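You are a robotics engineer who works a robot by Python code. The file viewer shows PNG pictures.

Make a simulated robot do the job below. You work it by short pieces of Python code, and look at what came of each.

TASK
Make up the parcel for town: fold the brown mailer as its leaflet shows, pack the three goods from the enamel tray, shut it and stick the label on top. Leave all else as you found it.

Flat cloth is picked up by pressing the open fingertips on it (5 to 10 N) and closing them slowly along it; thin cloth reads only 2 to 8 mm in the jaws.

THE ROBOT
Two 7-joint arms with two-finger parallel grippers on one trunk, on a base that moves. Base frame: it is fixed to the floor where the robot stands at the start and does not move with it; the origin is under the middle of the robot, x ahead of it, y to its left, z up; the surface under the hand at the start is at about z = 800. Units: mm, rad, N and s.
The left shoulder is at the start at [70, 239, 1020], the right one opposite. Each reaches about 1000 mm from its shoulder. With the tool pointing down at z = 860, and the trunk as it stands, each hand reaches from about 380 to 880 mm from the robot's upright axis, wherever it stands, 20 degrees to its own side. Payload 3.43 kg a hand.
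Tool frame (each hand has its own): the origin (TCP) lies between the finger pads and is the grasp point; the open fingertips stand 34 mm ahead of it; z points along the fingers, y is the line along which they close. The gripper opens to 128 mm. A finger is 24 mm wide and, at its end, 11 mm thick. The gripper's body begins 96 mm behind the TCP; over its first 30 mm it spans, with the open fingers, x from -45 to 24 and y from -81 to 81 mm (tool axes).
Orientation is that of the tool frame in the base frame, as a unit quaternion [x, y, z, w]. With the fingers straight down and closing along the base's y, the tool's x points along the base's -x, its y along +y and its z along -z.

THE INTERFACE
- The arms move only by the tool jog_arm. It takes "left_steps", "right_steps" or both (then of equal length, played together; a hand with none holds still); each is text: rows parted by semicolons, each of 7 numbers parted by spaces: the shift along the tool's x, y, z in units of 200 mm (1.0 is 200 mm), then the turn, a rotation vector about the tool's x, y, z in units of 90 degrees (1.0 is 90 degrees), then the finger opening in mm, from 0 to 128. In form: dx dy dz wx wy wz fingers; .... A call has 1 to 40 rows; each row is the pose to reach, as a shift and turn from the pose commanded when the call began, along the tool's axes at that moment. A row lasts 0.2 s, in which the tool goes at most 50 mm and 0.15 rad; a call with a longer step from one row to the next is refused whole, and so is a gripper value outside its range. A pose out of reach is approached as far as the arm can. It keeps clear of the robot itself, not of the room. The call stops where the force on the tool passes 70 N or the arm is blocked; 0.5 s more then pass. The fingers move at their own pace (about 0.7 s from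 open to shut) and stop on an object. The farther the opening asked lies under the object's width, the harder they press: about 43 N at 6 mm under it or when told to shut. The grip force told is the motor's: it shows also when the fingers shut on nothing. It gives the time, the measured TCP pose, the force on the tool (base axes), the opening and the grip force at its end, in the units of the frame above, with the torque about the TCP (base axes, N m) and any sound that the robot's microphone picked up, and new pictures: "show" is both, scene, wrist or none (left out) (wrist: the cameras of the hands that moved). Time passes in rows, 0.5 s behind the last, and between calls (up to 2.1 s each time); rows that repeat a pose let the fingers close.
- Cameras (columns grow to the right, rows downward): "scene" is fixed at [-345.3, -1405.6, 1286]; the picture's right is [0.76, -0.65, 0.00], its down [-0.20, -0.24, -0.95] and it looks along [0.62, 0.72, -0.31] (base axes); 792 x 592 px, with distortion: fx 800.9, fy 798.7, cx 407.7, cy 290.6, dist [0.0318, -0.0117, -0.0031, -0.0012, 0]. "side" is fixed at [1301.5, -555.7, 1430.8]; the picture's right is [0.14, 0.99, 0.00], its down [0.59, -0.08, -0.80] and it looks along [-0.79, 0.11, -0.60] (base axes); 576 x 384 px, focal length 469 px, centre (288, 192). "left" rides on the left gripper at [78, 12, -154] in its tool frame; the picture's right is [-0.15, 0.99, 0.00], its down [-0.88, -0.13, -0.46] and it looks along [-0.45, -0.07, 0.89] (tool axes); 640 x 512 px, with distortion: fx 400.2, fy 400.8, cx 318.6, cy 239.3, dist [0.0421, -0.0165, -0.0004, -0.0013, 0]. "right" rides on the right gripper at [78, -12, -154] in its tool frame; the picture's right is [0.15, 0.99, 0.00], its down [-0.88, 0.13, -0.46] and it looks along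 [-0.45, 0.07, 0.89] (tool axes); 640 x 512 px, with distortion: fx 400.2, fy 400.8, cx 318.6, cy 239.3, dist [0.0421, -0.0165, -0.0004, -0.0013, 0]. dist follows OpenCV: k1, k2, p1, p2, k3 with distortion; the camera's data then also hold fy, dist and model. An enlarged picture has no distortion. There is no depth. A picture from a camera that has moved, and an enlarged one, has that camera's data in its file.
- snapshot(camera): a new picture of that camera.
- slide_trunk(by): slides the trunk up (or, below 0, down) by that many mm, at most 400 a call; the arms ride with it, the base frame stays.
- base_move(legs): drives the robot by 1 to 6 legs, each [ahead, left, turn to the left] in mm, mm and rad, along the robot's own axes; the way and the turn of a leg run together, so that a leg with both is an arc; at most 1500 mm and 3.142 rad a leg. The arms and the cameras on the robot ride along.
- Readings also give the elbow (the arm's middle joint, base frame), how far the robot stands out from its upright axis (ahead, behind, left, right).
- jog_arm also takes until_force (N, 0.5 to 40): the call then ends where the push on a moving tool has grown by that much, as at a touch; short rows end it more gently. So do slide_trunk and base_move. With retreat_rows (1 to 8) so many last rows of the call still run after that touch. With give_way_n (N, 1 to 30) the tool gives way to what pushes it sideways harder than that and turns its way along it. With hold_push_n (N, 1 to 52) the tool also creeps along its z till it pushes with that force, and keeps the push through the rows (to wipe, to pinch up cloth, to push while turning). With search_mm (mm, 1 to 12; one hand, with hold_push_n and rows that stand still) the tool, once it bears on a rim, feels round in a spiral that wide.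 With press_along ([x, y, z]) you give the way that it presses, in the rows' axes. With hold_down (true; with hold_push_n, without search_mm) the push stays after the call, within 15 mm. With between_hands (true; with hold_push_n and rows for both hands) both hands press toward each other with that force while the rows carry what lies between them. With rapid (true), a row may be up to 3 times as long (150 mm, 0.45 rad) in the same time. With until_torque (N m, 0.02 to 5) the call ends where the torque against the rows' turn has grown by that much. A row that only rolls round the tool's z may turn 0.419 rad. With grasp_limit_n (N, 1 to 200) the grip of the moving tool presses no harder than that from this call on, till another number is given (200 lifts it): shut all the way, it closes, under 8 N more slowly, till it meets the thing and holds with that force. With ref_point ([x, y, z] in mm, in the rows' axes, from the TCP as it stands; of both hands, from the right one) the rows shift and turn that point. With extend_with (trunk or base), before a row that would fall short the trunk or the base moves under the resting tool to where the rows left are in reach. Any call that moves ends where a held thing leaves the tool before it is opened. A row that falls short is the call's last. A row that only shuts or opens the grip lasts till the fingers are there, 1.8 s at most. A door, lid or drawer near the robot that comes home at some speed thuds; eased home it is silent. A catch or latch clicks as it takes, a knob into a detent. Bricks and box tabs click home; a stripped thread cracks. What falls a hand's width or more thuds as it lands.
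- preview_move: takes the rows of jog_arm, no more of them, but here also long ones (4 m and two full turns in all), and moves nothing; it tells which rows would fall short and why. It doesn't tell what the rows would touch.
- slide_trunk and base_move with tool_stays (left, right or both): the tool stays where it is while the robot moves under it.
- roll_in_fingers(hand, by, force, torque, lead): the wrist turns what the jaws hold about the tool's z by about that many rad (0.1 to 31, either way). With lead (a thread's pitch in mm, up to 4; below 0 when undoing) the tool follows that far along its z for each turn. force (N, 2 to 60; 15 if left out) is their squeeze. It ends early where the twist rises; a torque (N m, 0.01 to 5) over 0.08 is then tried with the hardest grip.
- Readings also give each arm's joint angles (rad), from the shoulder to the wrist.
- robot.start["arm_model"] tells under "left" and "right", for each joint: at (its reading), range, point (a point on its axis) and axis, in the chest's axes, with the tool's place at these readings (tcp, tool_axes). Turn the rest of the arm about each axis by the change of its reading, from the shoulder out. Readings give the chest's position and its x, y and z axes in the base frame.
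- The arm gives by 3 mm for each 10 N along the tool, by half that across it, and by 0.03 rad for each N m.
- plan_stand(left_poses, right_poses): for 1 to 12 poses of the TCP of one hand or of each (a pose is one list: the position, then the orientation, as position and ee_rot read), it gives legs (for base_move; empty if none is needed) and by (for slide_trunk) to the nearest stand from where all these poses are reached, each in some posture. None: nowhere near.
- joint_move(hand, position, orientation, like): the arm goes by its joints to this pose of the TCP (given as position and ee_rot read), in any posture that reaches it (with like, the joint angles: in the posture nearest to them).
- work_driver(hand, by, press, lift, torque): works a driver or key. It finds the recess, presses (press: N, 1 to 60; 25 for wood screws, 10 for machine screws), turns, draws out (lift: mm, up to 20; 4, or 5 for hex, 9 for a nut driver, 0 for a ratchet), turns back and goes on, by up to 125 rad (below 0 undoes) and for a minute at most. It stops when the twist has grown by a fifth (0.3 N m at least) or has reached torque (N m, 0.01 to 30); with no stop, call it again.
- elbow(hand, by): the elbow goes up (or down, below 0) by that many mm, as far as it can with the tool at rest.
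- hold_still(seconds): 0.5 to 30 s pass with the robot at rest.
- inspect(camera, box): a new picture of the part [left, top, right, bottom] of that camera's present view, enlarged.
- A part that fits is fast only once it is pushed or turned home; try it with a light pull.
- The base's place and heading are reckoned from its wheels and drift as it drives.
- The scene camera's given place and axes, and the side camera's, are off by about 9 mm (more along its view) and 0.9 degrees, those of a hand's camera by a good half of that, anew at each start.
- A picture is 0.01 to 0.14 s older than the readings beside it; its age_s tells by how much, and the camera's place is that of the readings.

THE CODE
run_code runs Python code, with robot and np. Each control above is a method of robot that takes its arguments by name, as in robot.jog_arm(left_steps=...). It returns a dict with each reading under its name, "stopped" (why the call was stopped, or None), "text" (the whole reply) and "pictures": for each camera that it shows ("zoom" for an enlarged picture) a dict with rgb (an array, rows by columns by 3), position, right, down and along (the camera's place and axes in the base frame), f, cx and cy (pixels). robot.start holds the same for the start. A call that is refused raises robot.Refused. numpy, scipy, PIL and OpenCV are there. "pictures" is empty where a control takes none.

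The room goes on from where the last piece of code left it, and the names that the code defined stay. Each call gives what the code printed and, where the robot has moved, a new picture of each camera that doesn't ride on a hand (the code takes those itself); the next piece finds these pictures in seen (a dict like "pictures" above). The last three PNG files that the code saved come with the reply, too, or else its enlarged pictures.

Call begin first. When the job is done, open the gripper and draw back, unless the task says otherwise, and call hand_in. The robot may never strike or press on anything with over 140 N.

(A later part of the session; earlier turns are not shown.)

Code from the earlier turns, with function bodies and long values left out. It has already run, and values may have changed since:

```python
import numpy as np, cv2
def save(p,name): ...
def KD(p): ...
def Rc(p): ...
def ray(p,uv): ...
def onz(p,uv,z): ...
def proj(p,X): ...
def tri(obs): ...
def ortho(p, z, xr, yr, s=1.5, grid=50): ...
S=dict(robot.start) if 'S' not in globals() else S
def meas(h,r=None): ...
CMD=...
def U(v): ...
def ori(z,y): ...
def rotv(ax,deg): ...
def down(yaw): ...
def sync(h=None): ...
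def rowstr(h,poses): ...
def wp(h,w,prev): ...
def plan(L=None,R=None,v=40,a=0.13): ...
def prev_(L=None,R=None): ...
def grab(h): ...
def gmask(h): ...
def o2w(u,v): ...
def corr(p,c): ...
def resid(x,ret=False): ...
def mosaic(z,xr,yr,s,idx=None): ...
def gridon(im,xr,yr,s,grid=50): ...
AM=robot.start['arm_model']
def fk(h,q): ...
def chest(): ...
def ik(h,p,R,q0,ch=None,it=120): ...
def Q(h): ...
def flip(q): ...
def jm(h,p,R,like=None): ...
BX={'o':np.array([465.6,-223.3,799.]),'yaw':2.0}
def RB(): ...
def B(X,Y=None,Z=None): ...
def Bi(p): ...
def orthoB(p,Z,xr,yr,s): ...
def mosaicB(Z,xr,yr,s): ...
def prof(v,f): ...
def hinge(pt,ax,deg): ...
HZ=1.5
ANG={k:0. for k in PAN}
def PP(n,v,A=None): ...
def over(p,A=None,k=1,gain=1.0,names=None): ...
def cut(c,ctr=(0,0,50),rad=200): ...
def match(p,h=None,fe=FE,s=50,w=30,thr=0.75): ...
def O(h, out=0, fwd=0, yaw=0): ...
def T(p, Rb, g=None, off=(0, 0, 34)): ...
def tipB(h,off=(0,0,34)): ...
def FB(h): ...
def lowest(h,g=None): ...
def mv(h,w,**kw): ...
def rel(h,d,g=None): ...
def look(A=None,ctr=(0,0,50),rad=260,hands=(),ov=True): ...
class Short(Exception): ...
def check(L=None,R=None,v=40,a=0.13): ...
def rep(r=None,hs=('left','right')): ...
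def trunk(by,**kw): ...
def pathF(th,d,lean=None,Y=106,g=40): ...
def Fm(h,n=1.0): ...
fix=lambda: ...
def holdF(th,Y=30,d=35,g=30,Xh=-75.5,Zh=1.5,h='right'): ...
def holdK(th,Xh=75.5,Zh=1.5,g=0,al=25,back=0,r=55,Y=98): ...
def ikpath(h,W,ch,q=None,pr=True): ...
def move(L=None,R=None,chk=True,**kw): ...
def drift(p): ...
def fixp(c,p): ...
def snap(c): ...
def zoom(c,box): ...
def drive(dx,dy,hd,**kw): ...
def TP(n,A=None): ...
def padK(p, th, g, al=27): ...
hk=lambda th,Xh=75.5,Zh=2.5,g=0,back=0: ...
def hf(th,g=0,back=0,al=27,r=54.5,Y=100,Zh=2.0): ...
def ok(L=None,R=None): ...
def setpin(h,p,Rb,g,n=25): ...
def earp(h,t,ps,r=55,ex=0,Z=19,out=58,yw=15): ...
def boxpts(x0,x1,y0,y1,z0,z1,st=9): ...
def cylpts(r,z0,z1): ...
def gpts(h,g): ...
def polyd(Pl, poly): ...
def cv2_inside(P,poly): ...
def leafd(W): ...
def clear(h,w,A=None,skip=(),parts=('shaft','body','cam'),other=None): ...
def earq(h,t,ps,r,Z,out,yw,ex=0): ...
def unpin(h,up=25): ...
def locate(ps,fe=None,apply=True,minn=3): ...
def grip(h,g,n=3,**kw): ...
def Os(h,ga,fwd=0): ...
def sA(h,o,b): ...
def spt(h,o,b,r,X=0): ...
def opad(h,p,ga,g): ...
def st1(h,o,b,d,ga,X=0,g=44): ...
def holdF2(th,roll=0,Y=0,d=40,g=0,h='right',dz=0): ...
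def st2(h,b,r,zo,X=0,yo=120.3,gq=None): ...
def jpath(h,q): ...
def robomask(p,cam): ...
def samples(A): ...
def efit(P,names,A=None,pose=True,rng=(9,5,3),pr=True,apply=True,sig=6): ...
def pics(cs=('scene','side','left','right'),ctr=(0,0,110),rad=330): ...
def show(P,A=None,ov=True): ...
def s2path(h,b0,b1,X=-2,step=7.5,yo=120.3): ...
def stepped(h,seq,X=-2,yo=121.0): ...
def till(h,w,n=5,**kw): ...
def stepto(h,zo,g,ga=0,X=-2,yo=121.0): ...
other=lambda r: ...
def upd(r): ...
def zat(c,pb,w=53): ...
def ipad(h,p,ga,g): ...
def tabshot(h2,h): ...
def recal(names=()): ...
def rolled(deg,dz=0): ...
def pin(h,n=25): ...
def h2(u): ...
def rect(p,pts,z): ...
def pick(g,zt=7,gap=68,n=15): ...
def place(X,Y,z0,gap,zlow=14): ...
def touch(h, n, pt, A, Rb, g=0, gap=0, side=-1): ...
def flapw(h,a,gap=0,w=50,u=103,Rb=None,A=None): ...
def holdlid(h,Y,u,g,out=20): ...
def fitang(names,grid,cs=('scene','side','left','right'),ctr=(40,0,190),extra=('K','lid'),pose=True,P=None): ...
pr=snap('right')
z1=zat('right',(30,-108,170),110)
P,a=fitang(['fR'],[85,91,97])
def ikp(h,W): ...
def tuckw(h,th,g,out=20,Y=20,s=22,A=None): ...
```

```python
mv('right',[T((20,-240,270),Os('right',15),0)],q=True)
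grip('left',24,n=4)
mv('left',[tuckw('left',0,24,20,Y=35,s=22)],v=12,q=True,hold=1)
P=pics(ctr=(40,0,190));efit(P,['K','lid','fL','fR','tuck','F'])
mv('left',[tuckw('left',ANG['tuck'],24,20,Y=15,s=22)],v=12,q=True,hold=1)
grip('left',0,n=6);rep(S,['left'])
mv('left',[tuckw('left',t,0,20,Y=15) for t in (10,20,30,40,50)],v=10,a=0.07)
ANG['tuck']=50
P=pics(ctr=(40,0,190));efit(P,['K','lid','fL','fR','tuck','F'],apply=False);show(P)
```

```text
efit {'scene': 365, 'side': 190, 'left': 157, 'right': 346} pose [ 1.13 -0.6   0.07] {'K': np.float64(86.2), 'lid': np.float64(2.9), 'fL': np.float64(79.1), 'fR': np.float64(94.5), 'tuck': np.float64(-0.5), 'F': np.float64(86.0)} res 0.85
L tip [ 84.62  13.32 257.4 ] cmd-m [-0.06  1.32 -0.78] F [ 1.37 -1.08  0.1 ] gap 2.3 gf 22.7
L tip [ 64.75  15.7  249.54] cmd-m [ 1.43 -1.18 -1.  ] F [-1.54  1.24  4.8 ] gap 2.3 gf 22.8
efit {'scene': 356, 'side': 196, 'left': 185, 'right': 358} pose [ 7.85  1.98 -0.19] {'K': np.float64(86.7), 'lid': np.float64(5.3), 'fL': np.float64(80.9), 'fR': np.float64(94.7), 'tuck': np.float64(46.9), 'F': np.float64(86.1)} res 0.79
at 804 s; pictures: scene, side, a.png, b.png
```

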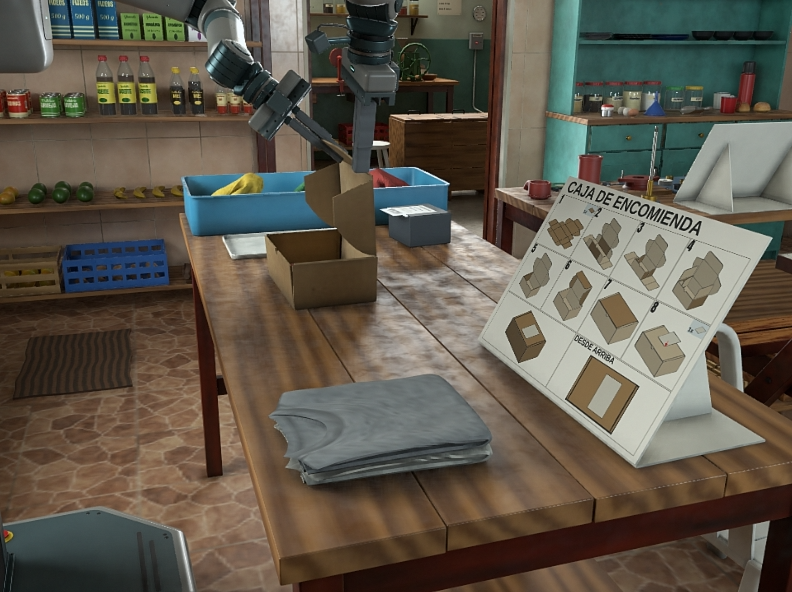

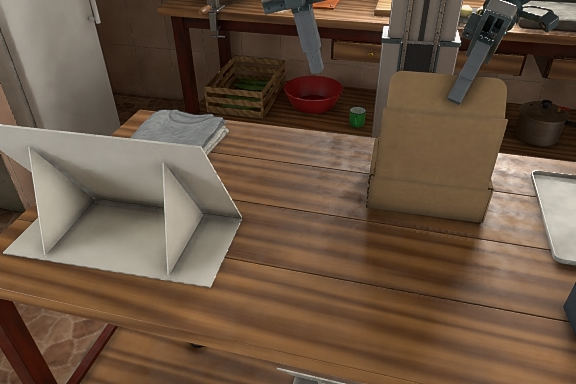

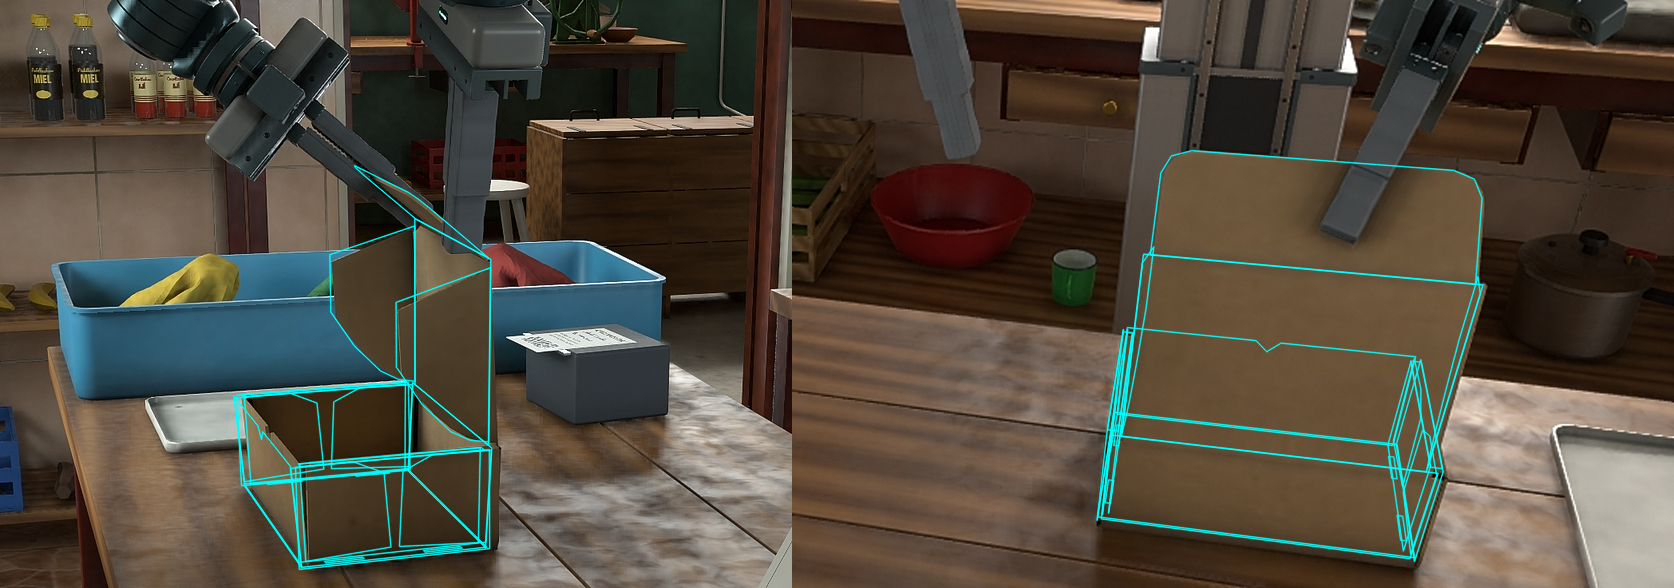

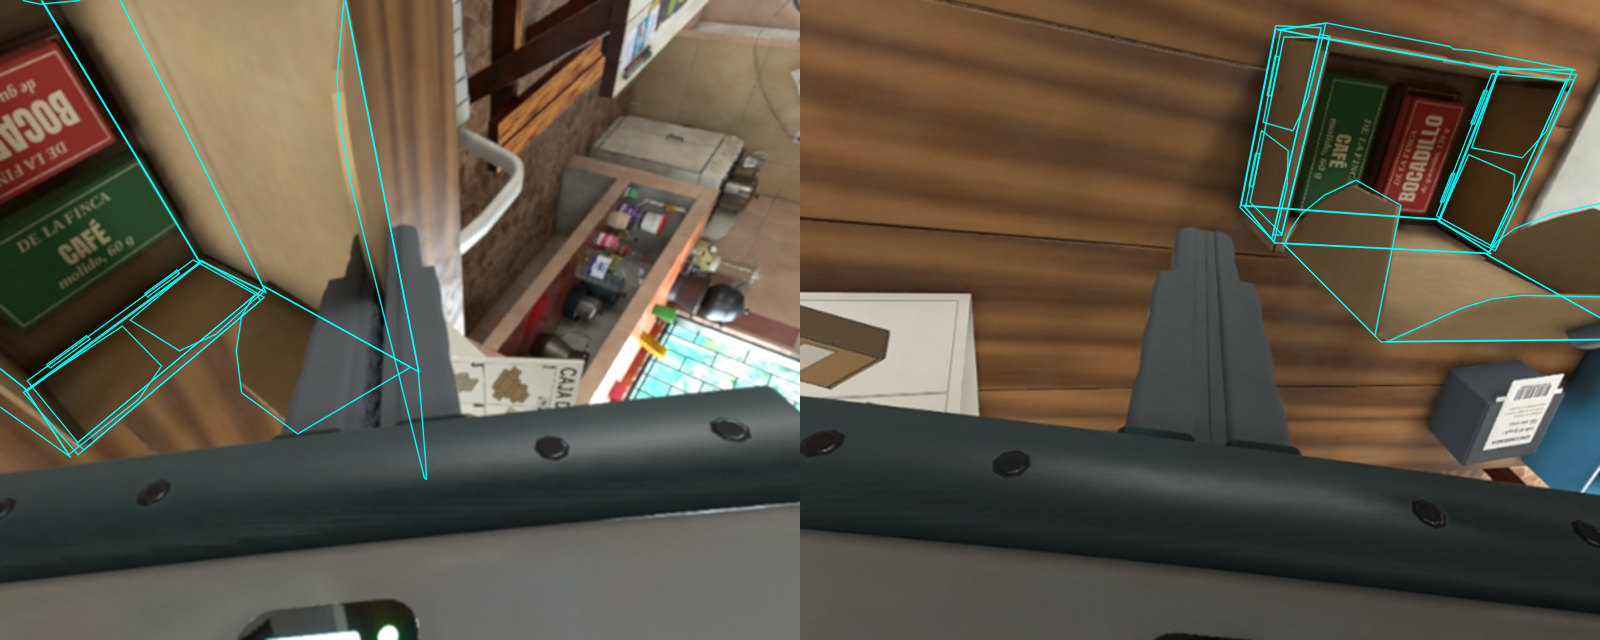

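```python
for tt in [(60,70),(80,90,97)]:
    mv('left',[tuckw('left',t,0,20,Y=15) for t in tt],v=10,a=0.06,hold=1)
BX0=dict(o=BX['o'].copy(),yaw=BX['yaw']);A0=dict(ANG)
BX['o']=B(7,1.5,0);ANG.update(tuck=93,lid=5.3,K=86.7)
P=pics(ctr=(40,0,190));efit(P,['K','lid','fL','fR','tuck','F']);show(P)
BX1=dict(o=BX['o'].copy(),yaw=BX['yaw']);A1=dict(ANG)
print(Q('left'),S['left_torque'] if 'left_torque' in S else '')
```

```text
L tip [ 61.42  14.57 243.41] cmd-m [ 1.25 -0.08 -1.38] F [-0.3  -0.33  4.1 ] gap 2.3 gf 23.3
L tip [ 59.23  13.98 231.8 ] cmd-m [2.23 0.07 0.24] F [-0.35 -0.77  3.1 ] gap 2.3 gf 22.5
efit {'scene': 353, 'side': 197, 'left': 65, 'right': 301} pose [ 5.15 -0.21 -0.47] {'K': np.float64(86.5), 'lid': np.float64(7.3), 'fL': np.float64(78.8), 'fR': np.float64(94.1), 'tuck': np.float64(91.7), 'F': np.float64(85.9)} res 0.85
[ 0.98  0.48 -2.09  1.86 -1.03 -1.44  0.47]
at 808 s; pictures: scene, side, a.png, b.png
```

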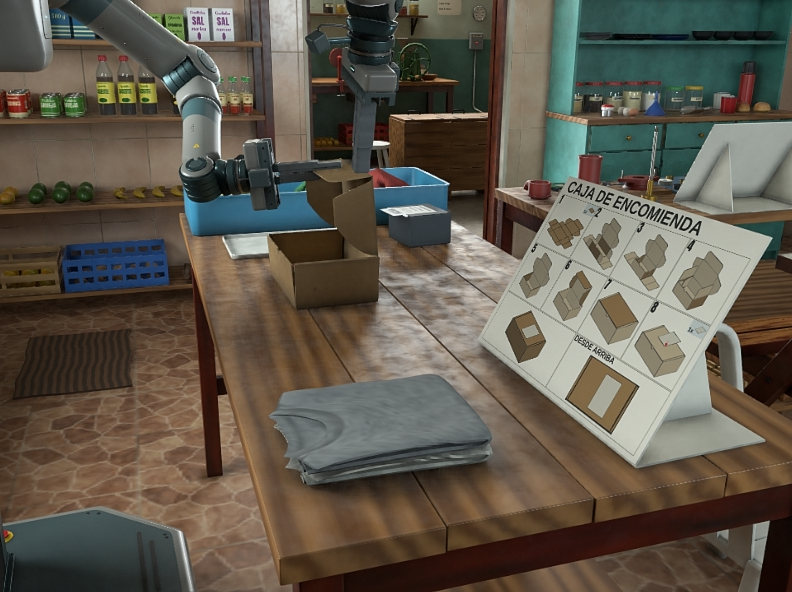

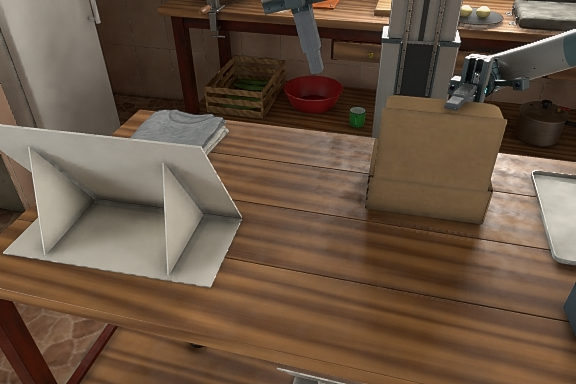

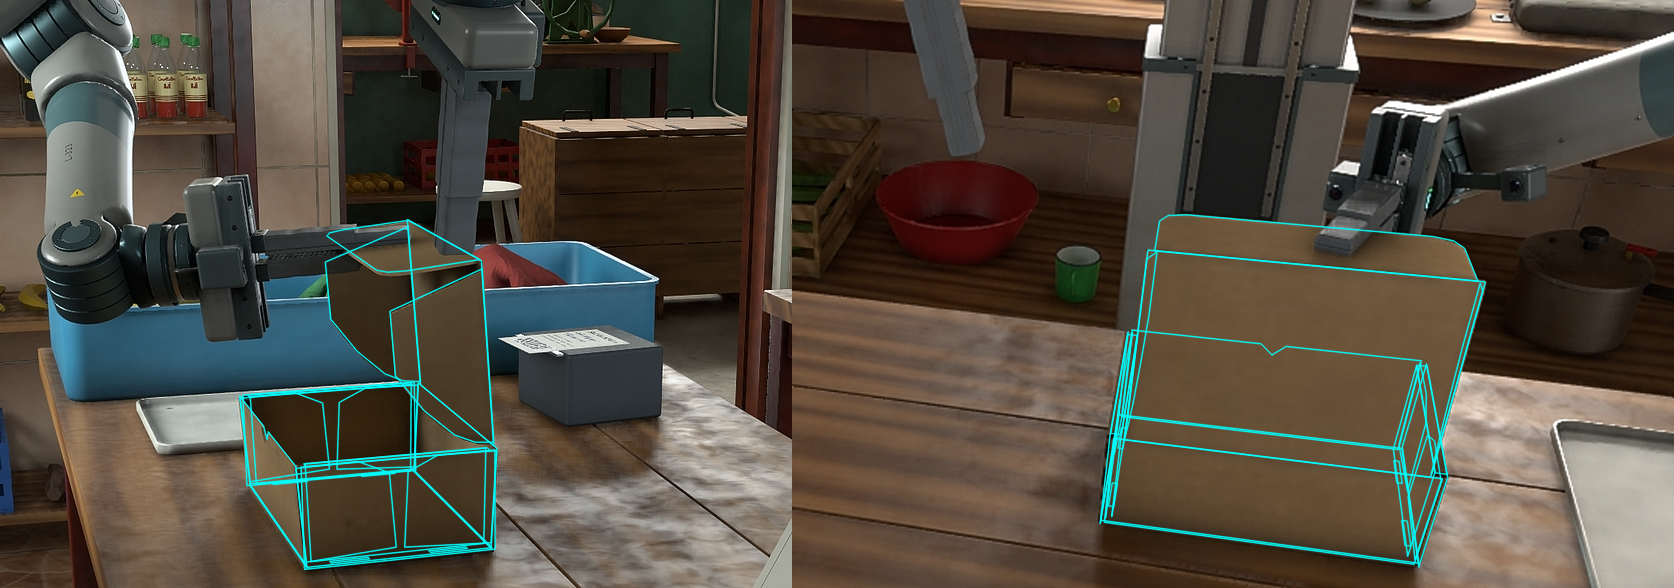

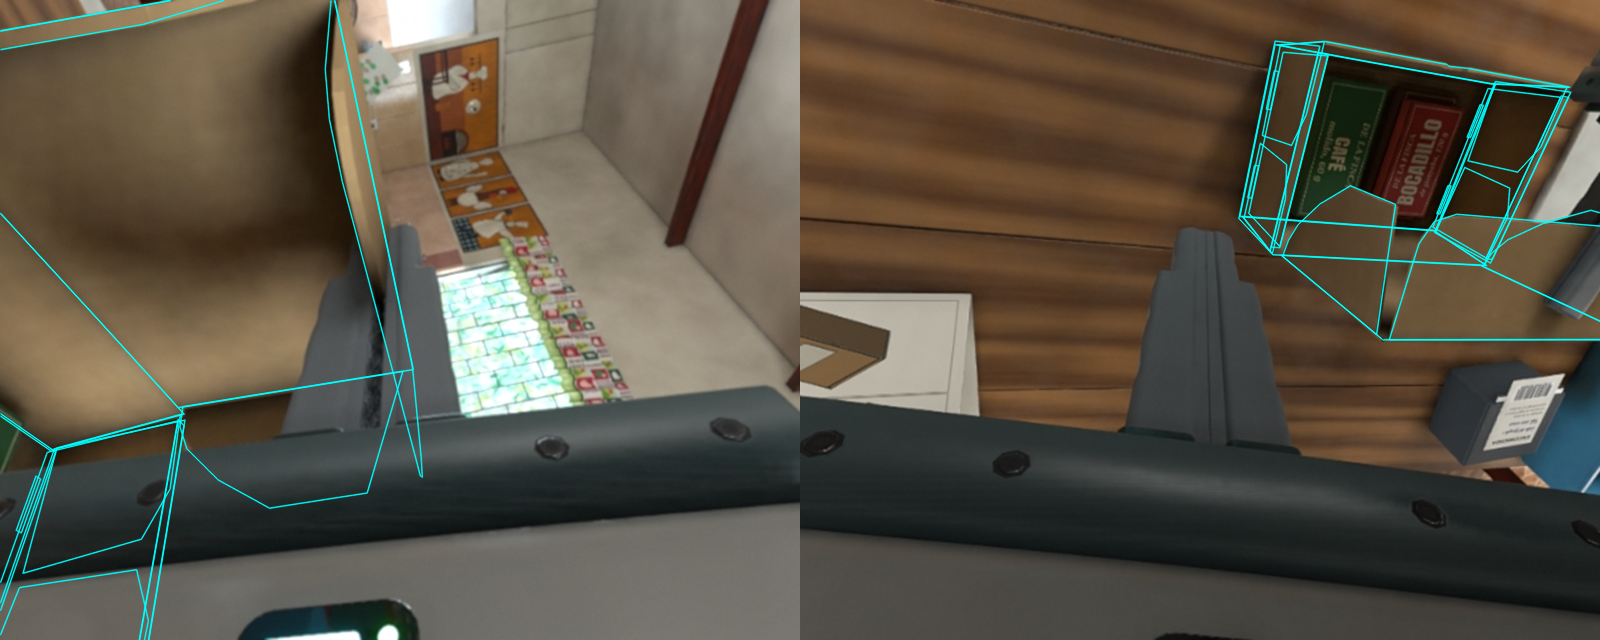

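```python
BX.update(BX0);ANG.update(A0)
mv('left',[tuckw('left',t,0,20,Y=15) for t in (85,75,65)],v=10,a=0.07,hold=1)
grip('left',30,n=5)
mv('left',[tuckw('left',63,30,20,Y=42,s=100)],v=15)
BX.update(BX1);ANG.update(A1);ANG.update(tuck=59,lid=4)
mv('left',[T((-30,150,300),O('left',20,-25),10),T((0,185,230),O('left',20,0),0)],q=True,hold=1)
P,a=fitang(['tuck','lid'],[52,59,66]);ANG['tuck']=a
efit(P,['K','lid','fL','fR','tuck','F']);show(P);print(Q('left'),Q('right'))
```

```text
L tip [ 62.41  14.19 243.49] cmd-m [1.29 0.36 0.54] F [ 0.17 -1.86  3.9 ] gap 2.3 gf 22.6
L tip [ -5.99  41.16 277.95] cmd-m [0.96 0.33 3.18] F [0.29 0.64 0.6 ] gap 30.4 gf 0.0
tuck [58.8, 58.9, 59.8]
efit {'scene': 408, 'side': 199, 'left': 196, 'right': 357} pose [ 0.09 -0.22  0.21] {'K': np.float64(86.5), 'lid': np.float64(2.5), 'fL': np.float64(78.0), 'fR': np.float64(94.4), 'tuck': np.float64(58.8), 'F': np.float64(86.7)} res 0.83
[ 1.69  0.82 -2.11  1.85  1.77 -0.83 -0.72] [ 1.7   0.88 -1.99  1.91  1.7  -1.02  0.97]
at 817 s; pictures: scene, side, a.png, b.png
```

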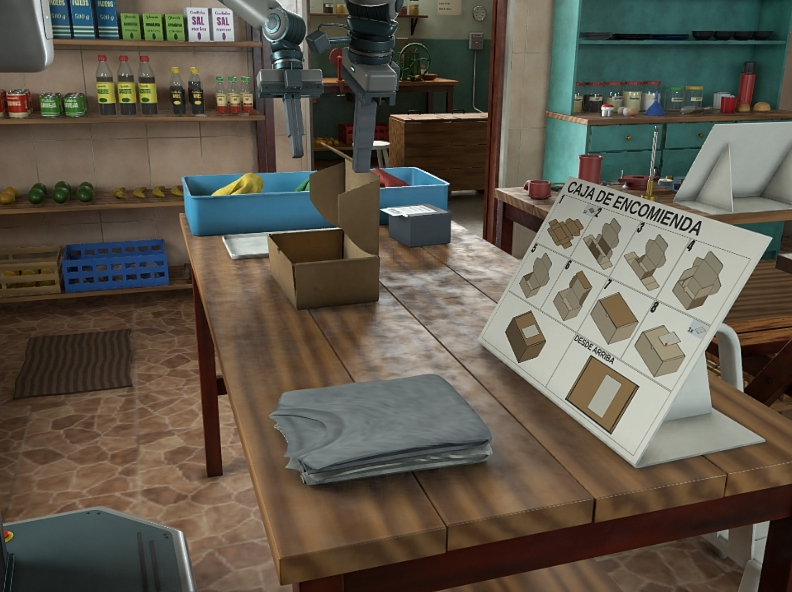

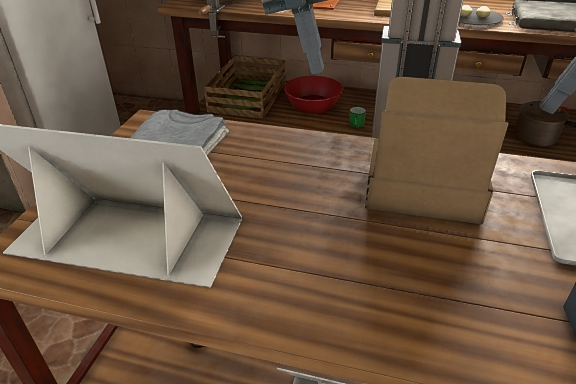

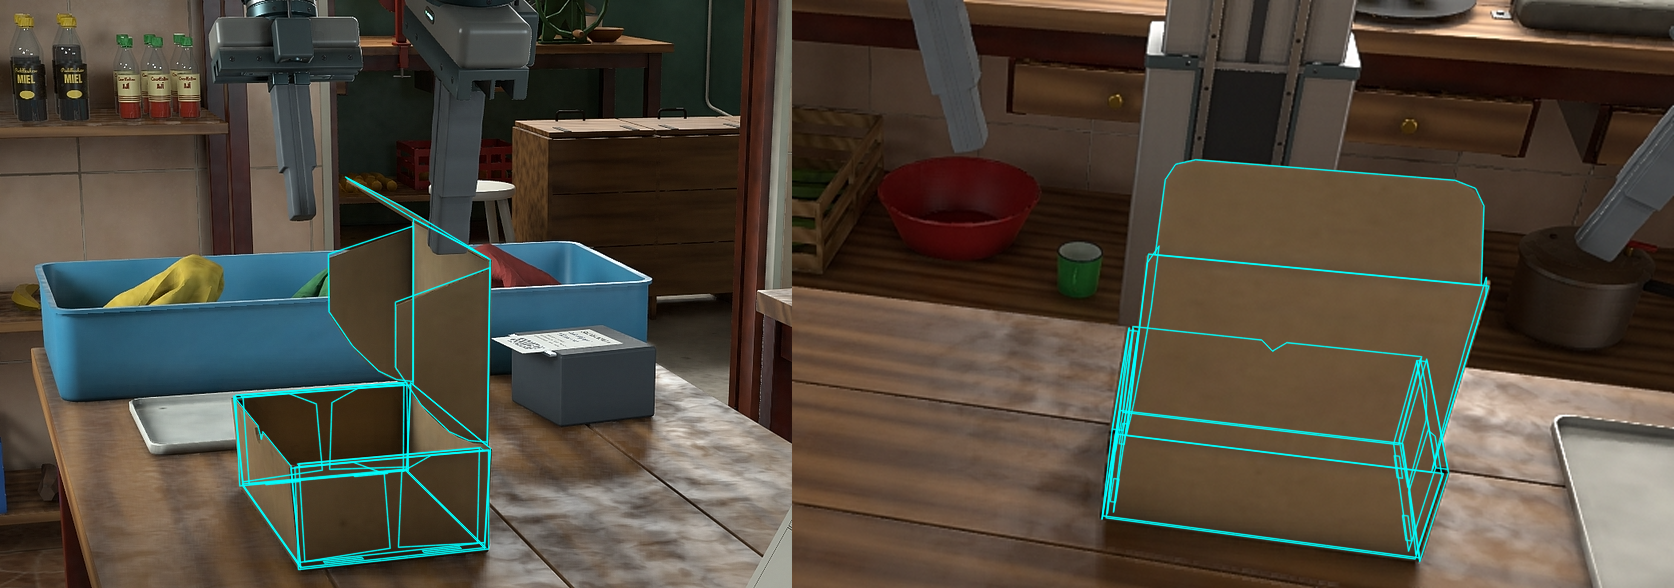

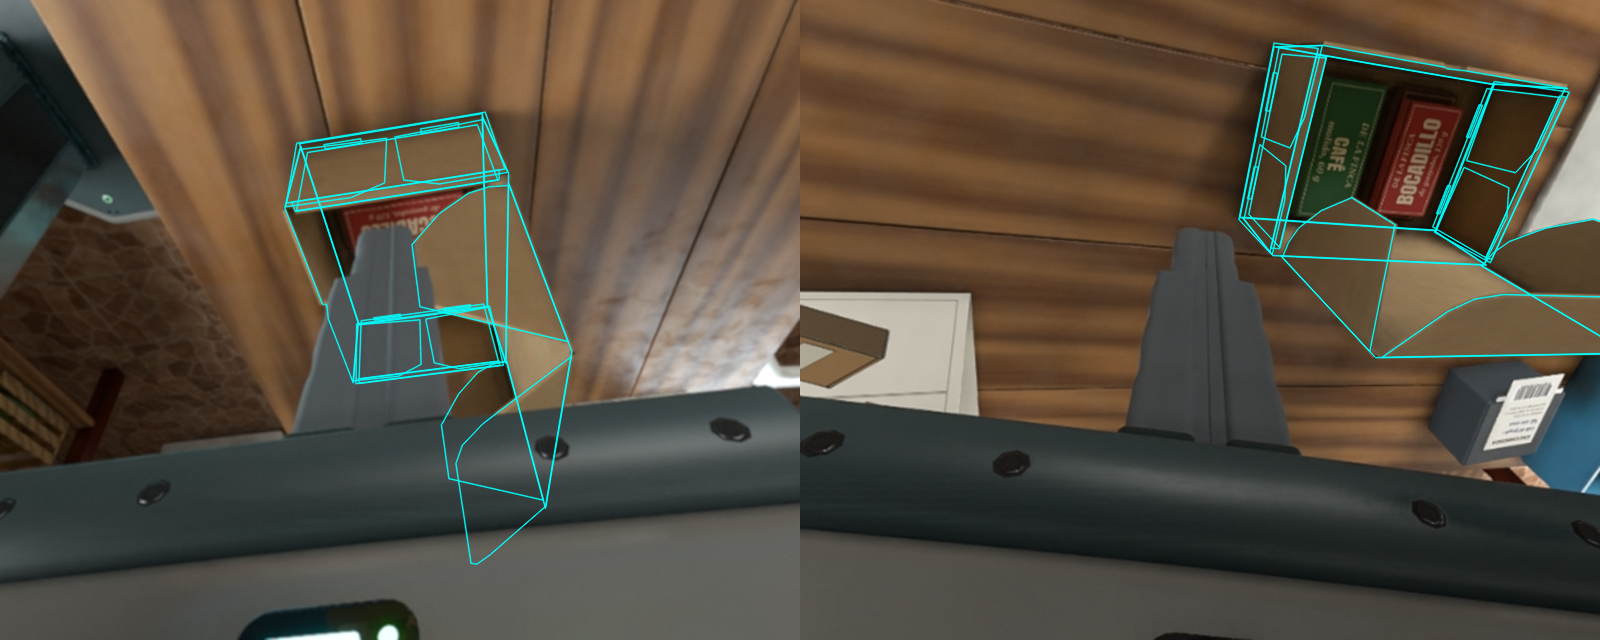

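```python
def lidw(l,gap=0,u=125,Y=-25,Rb=None,A=None):
    return touch('right','lid',(159+u,Y),{**(A or {}),'lid':l},O('right',20,12) if Rb is None else Rb,0,gap)
def gw(l,a=97,gap=0): return flapw('left',a,gap,w=50,u=100,Rb=O('left',28,0),A={'lid':l})
l0=ANG['lid']
Wr=[T((125,-120,290),O('right',20,12),0),T((125,-40,260),O('right',20,12),0),lidw(l0,14),lidw(l0,2)]
Wl=[gw(l0,75,15),gw(l0,75,2)]
print(ok(R=Wr+[lidw(l) for l in range(10,95,10)]),ok(L=Wl+[gw(l) for l in range(10,55,10)]))
for w in Wr: print(clear('right',w,parts=('tip','shaft','body','cam')))
for l in (10,30,50): print(l,clear('right',lidw(l),{'lid':l,'fL':92},other=gw(l)),'|',clear('left',gw(l),{'lid':l,'fL':97},skip=('fL',),parts=('tip','shaft','body','cam')))
mv('right',Wr[:2],q=True);mv('right',Wr[2:],v=15,hold=1)
mv('left',Wl,v=20,hold=1)
move(L=[gw(l0+2,86),gw(8,94),gw(13,97)],R=[lidw(l0+2),lidw(8),lidw(13)],v=5,hold=2)
ANG.update(lid=12,fL=92)
P=pics(ctr=(20,0,150),rad=260);efit(P,['K','lid','fL','fR','tuck','F']);show(P)
```

```text
ok ok
tip-lid 65, tip-tuck 66, tip-fR 70
tip-tuck 37, tip-lid 37, shaft-tuck 67
tip-lid 14, shaft-tuck 18, shaft-lid 18
tip-lid 2, tip-tuck 7, shaft-tuck 10
10 shaft-tuck 13, shaft-lid 13, shaft-fR 59 | shaft-tuck 28, shaft-lid 30, tip-tuck 32
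30 shaft-tuck 22, shaft-lid 22, shaft-fR 62 | shaft-lid 21, tip-lid 26, shaft-tuck 29
50 shaft-tuck 29, shaft-lid 29, shaft-fR 65 | shaft-lid 16, tip-lid 19, tip-oL 25
R tip [ 98.2  -24.98 209.53] cmd-m [-0.44  0.12  0.03] F [-0.73 -0.06  0.3 ] gap 0.0 gf 0.0
L tip [ 38.09 137.75 184.4 ] cmd-m [-0.53 -1.73  1.2 ] F [ 1.16 -0.52  0.  ] gap 0.1 gf 14.0
L tip [ 13.63 114.12 175.7 ] cmd-m [-0.21  0.19 -0.72] F [-0.14  0.91 -0.4 ] gap 0.1 gf 14.4
R tip [ 71.53 -24.73 210.43] cmd-m [ 1.14 -0.77 -0.14] F [0.7  1.23 0.1 ] gap 0.0 gf 0.0
efit {'scene': 353, 'side': 176, 'left': 178, 'right': 109} pose [-1.59 -1.91 -0.81] {'K': np.float64(87.2), 'lid': np.float64(10.8), 'fL': np.float64(92.1), 'fR': np.float64(94.7), 'tuck': np.float64(57.3), 'F': np.float64(86.4)} res 0.89
at 827 s; pictures: scene, side, a.png, b.png
```

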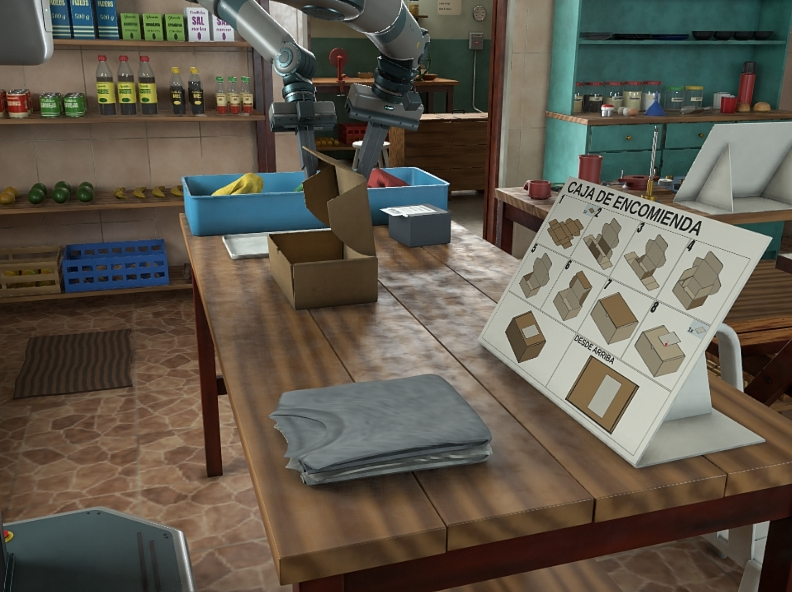

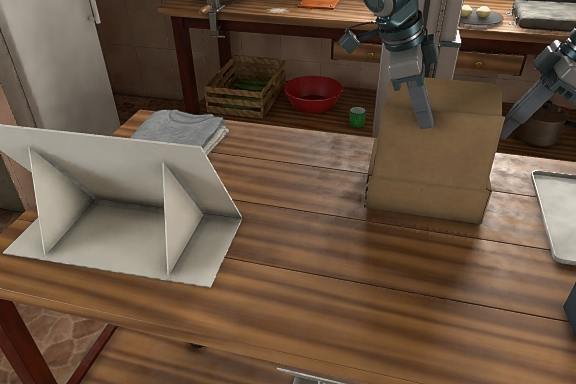

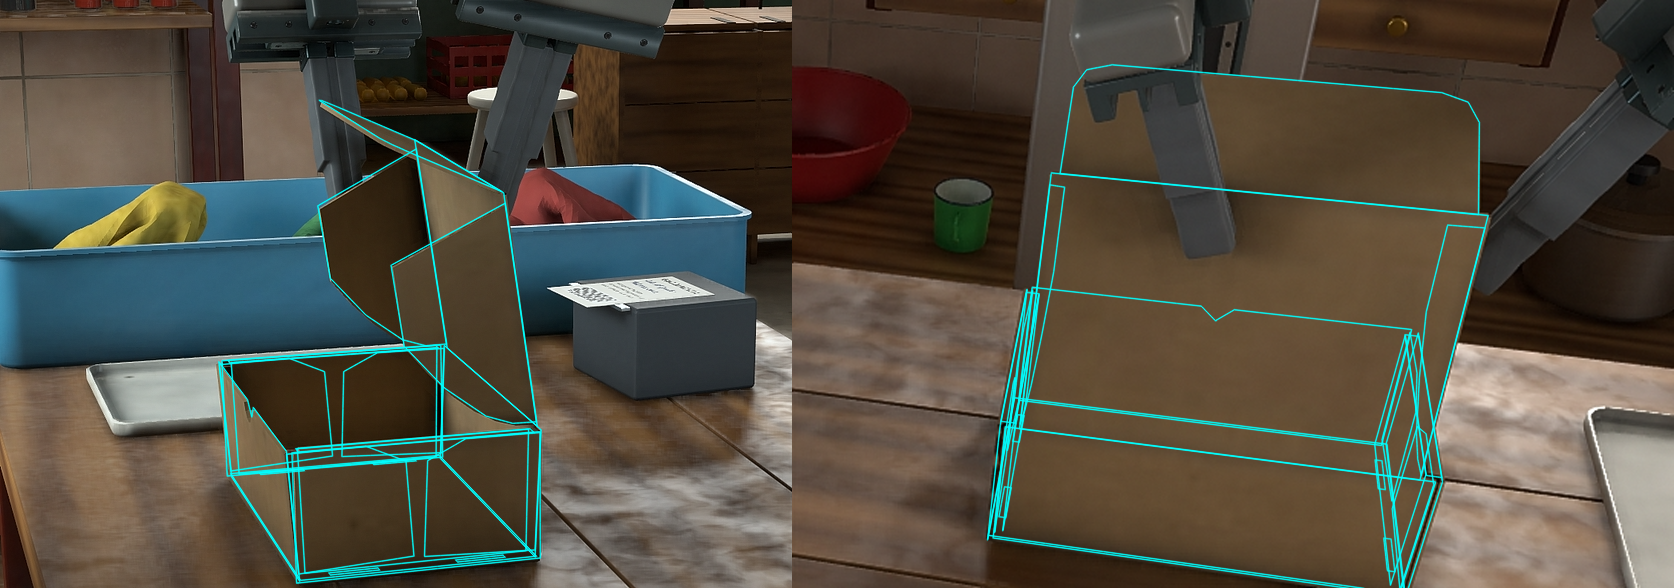

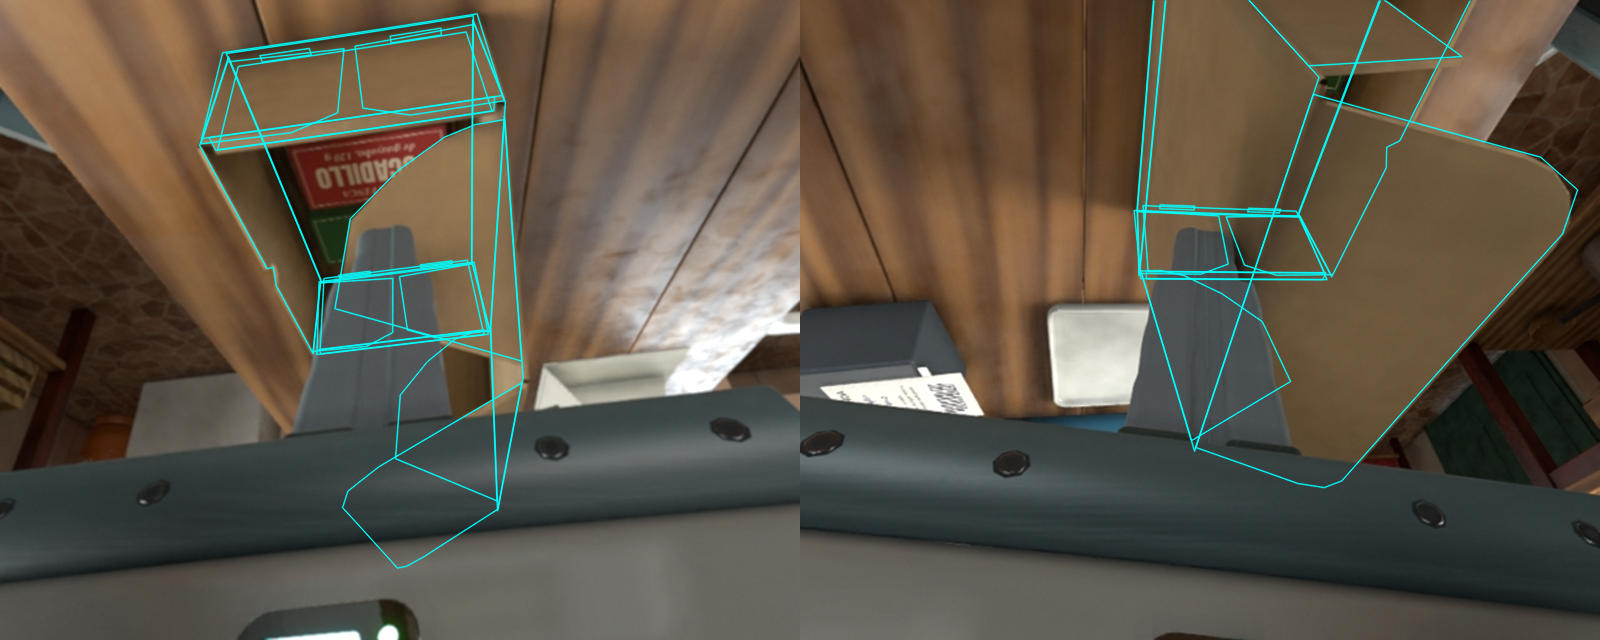

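```python
move(L=[gw(l,98) for l in (14,20,26,31)],R=[lidw(l) for l in (14,20,26,31)],v=5,hold=2)
ANG.update(lid=29.5)
P=pics(ctr=(20,0,130),rad=220);efit(P,['K','lid','fL','fR','tuck','F']);show(P,ov=False)
save(zat('left',(55,108,88),70)['rgb'],'c.png')
```

```text
L tip [-12.61 113.74 148.39] cmd-m [-0.48  0.04  0.33] F [ 0.56  0.76 -0.3 ] gap 0.1 gf 14.9
R tip [ 30.26 -24.89 201.24] cmd-m [ 1.11 -0.59 -0.26] F [0.84 0.33 1.3 ] gap 0.0 gf 0.1
efit {'scene': 278, 'side': 171, 'left': 158, 'right': 104} pose [-6.31 -4.03 -2.82] {'K': np.float64(89.2), 'lid': np.float64(24.2), 'fL': np.float64(88.2), 'fR': np.float64(94.6), 'tuck': np.float64(56.6), 'F': np.float64(86.3)} res 0.93
at 830 s; pictures: scene, side, a.png, b.png, c.png
```

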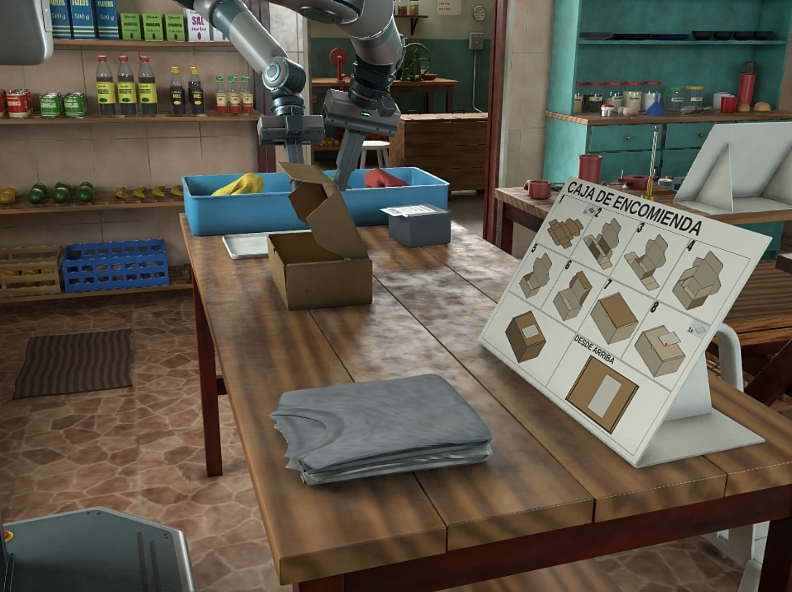

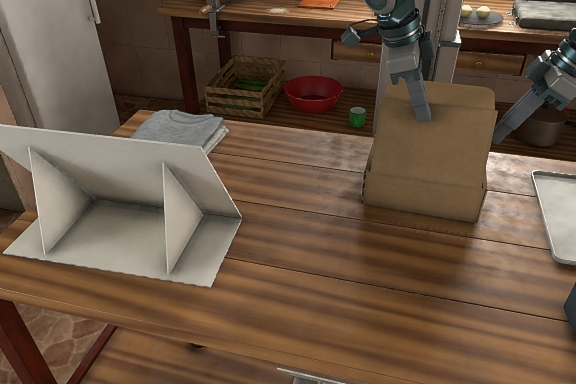

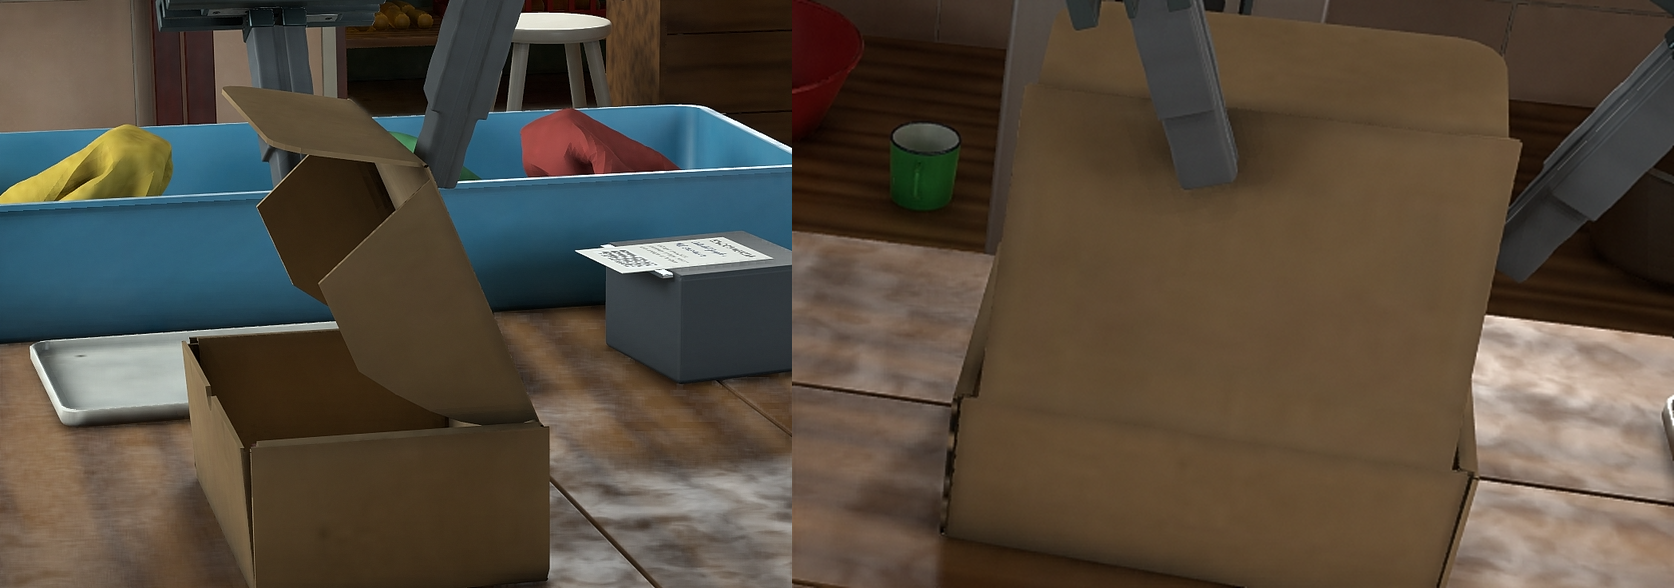

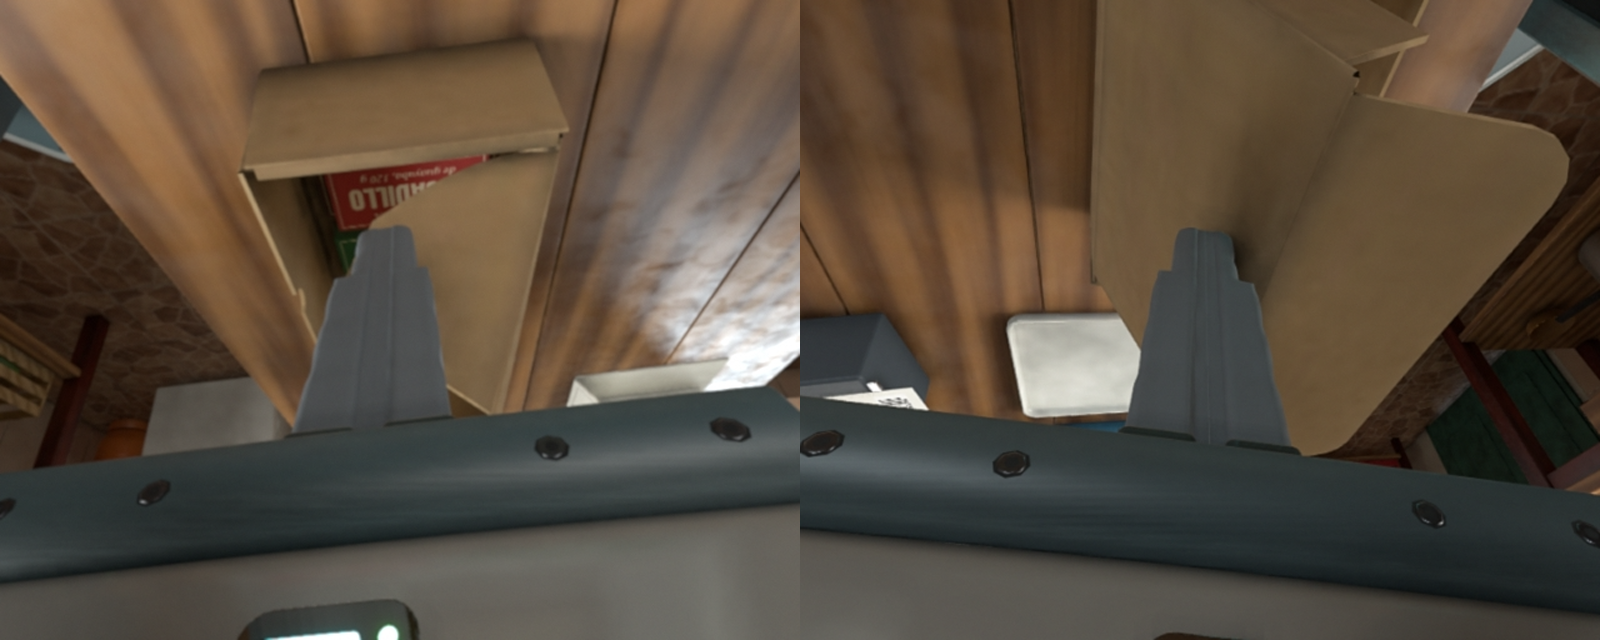

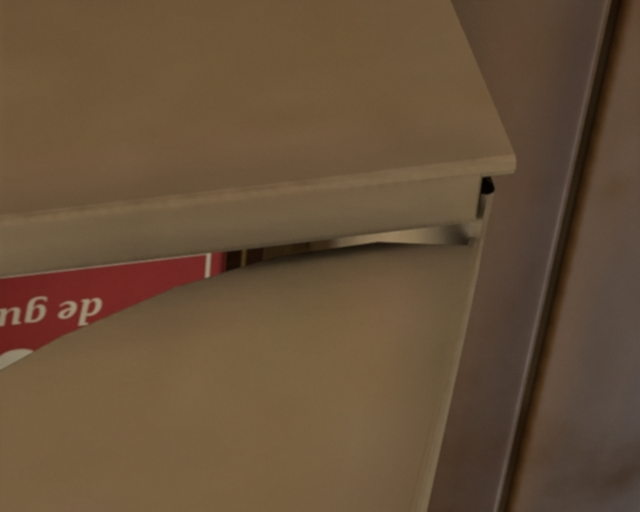

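```python
P=pics(ctr=(20,0,130),rad=220);efit(P,['K','lid','fL','fR','tuck','F'])
print(tipB('right'),Bi(lidw(ANG['lid'])[0]+34*lidw(ANG['lid'])[1][:,2]),tipB('left'),Bi(gw(ANG['lid'],92)[0]+34*gw(ANG['lid'],92)[1][:,2]))
l0=ANG['lid']
move(L=[gw(l0+1,96),gw(l0+4,99),gw(l0+8,99),gw(l0+12,99)],R=[lidw(l0+1+k,u=u) for k,u in((1,124),(4,121),(8,118),(12,115))],v=4,hold=2)
ANG.update(lid=l0+11)
P=pics(ctr=(20,0,130),rad=220);efit(P,['K','lid','fL','fR','tuck','F']);show(P,ov=False)
save(zat('left',(45,108,88),70)['rgb'],'c.png')
```

```text
efit {'scene': 281, 'side': 163, 'left': 158, 'right': 102} pose [-0.18 -0.21 -0.08] {'K': np.float64(89.0), 'lid': np.float64(24.4), 'fL': np.float64(88.3), 'fR': np.float64(94.8), 'tuck': np.float64(56.6), 'F': np.float64(86.5)} res 0.85
[ 37.75 -18.77 201.24] [ 39.17 -25.   204.83] [-12.08 117.52 148.39] [ -8.98 117.77 156.8 ]
L tip [-22.73 113.75 136.66] cmd-m [-0.75 -0.77  0.12] F [ 0.41  0.3  -0.3 ] gap 0.1 gf 14.4
R tip [ 18.64 -24.8  186.35] cmd-m [-0.35 -0.04 -1.71] F [0.66 1.19 3.4 ] gap 0.0 gf 0.1
efit {'scene': 236, 'side': 168, 'left': 135, 'right': 88} pose [-7.11 -5.02 -3.44] {'K': np.float64(90.1), 'lid': np.float64(30.7), 'fL': np.float64(88.5), 'fR': np.float64(94.4), 'tuck': np.float64(56.2), 'F': np.float64(85.3)} res 0.82
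at 833 s; pictures: scene, side, a.png, b.png, c.png
```

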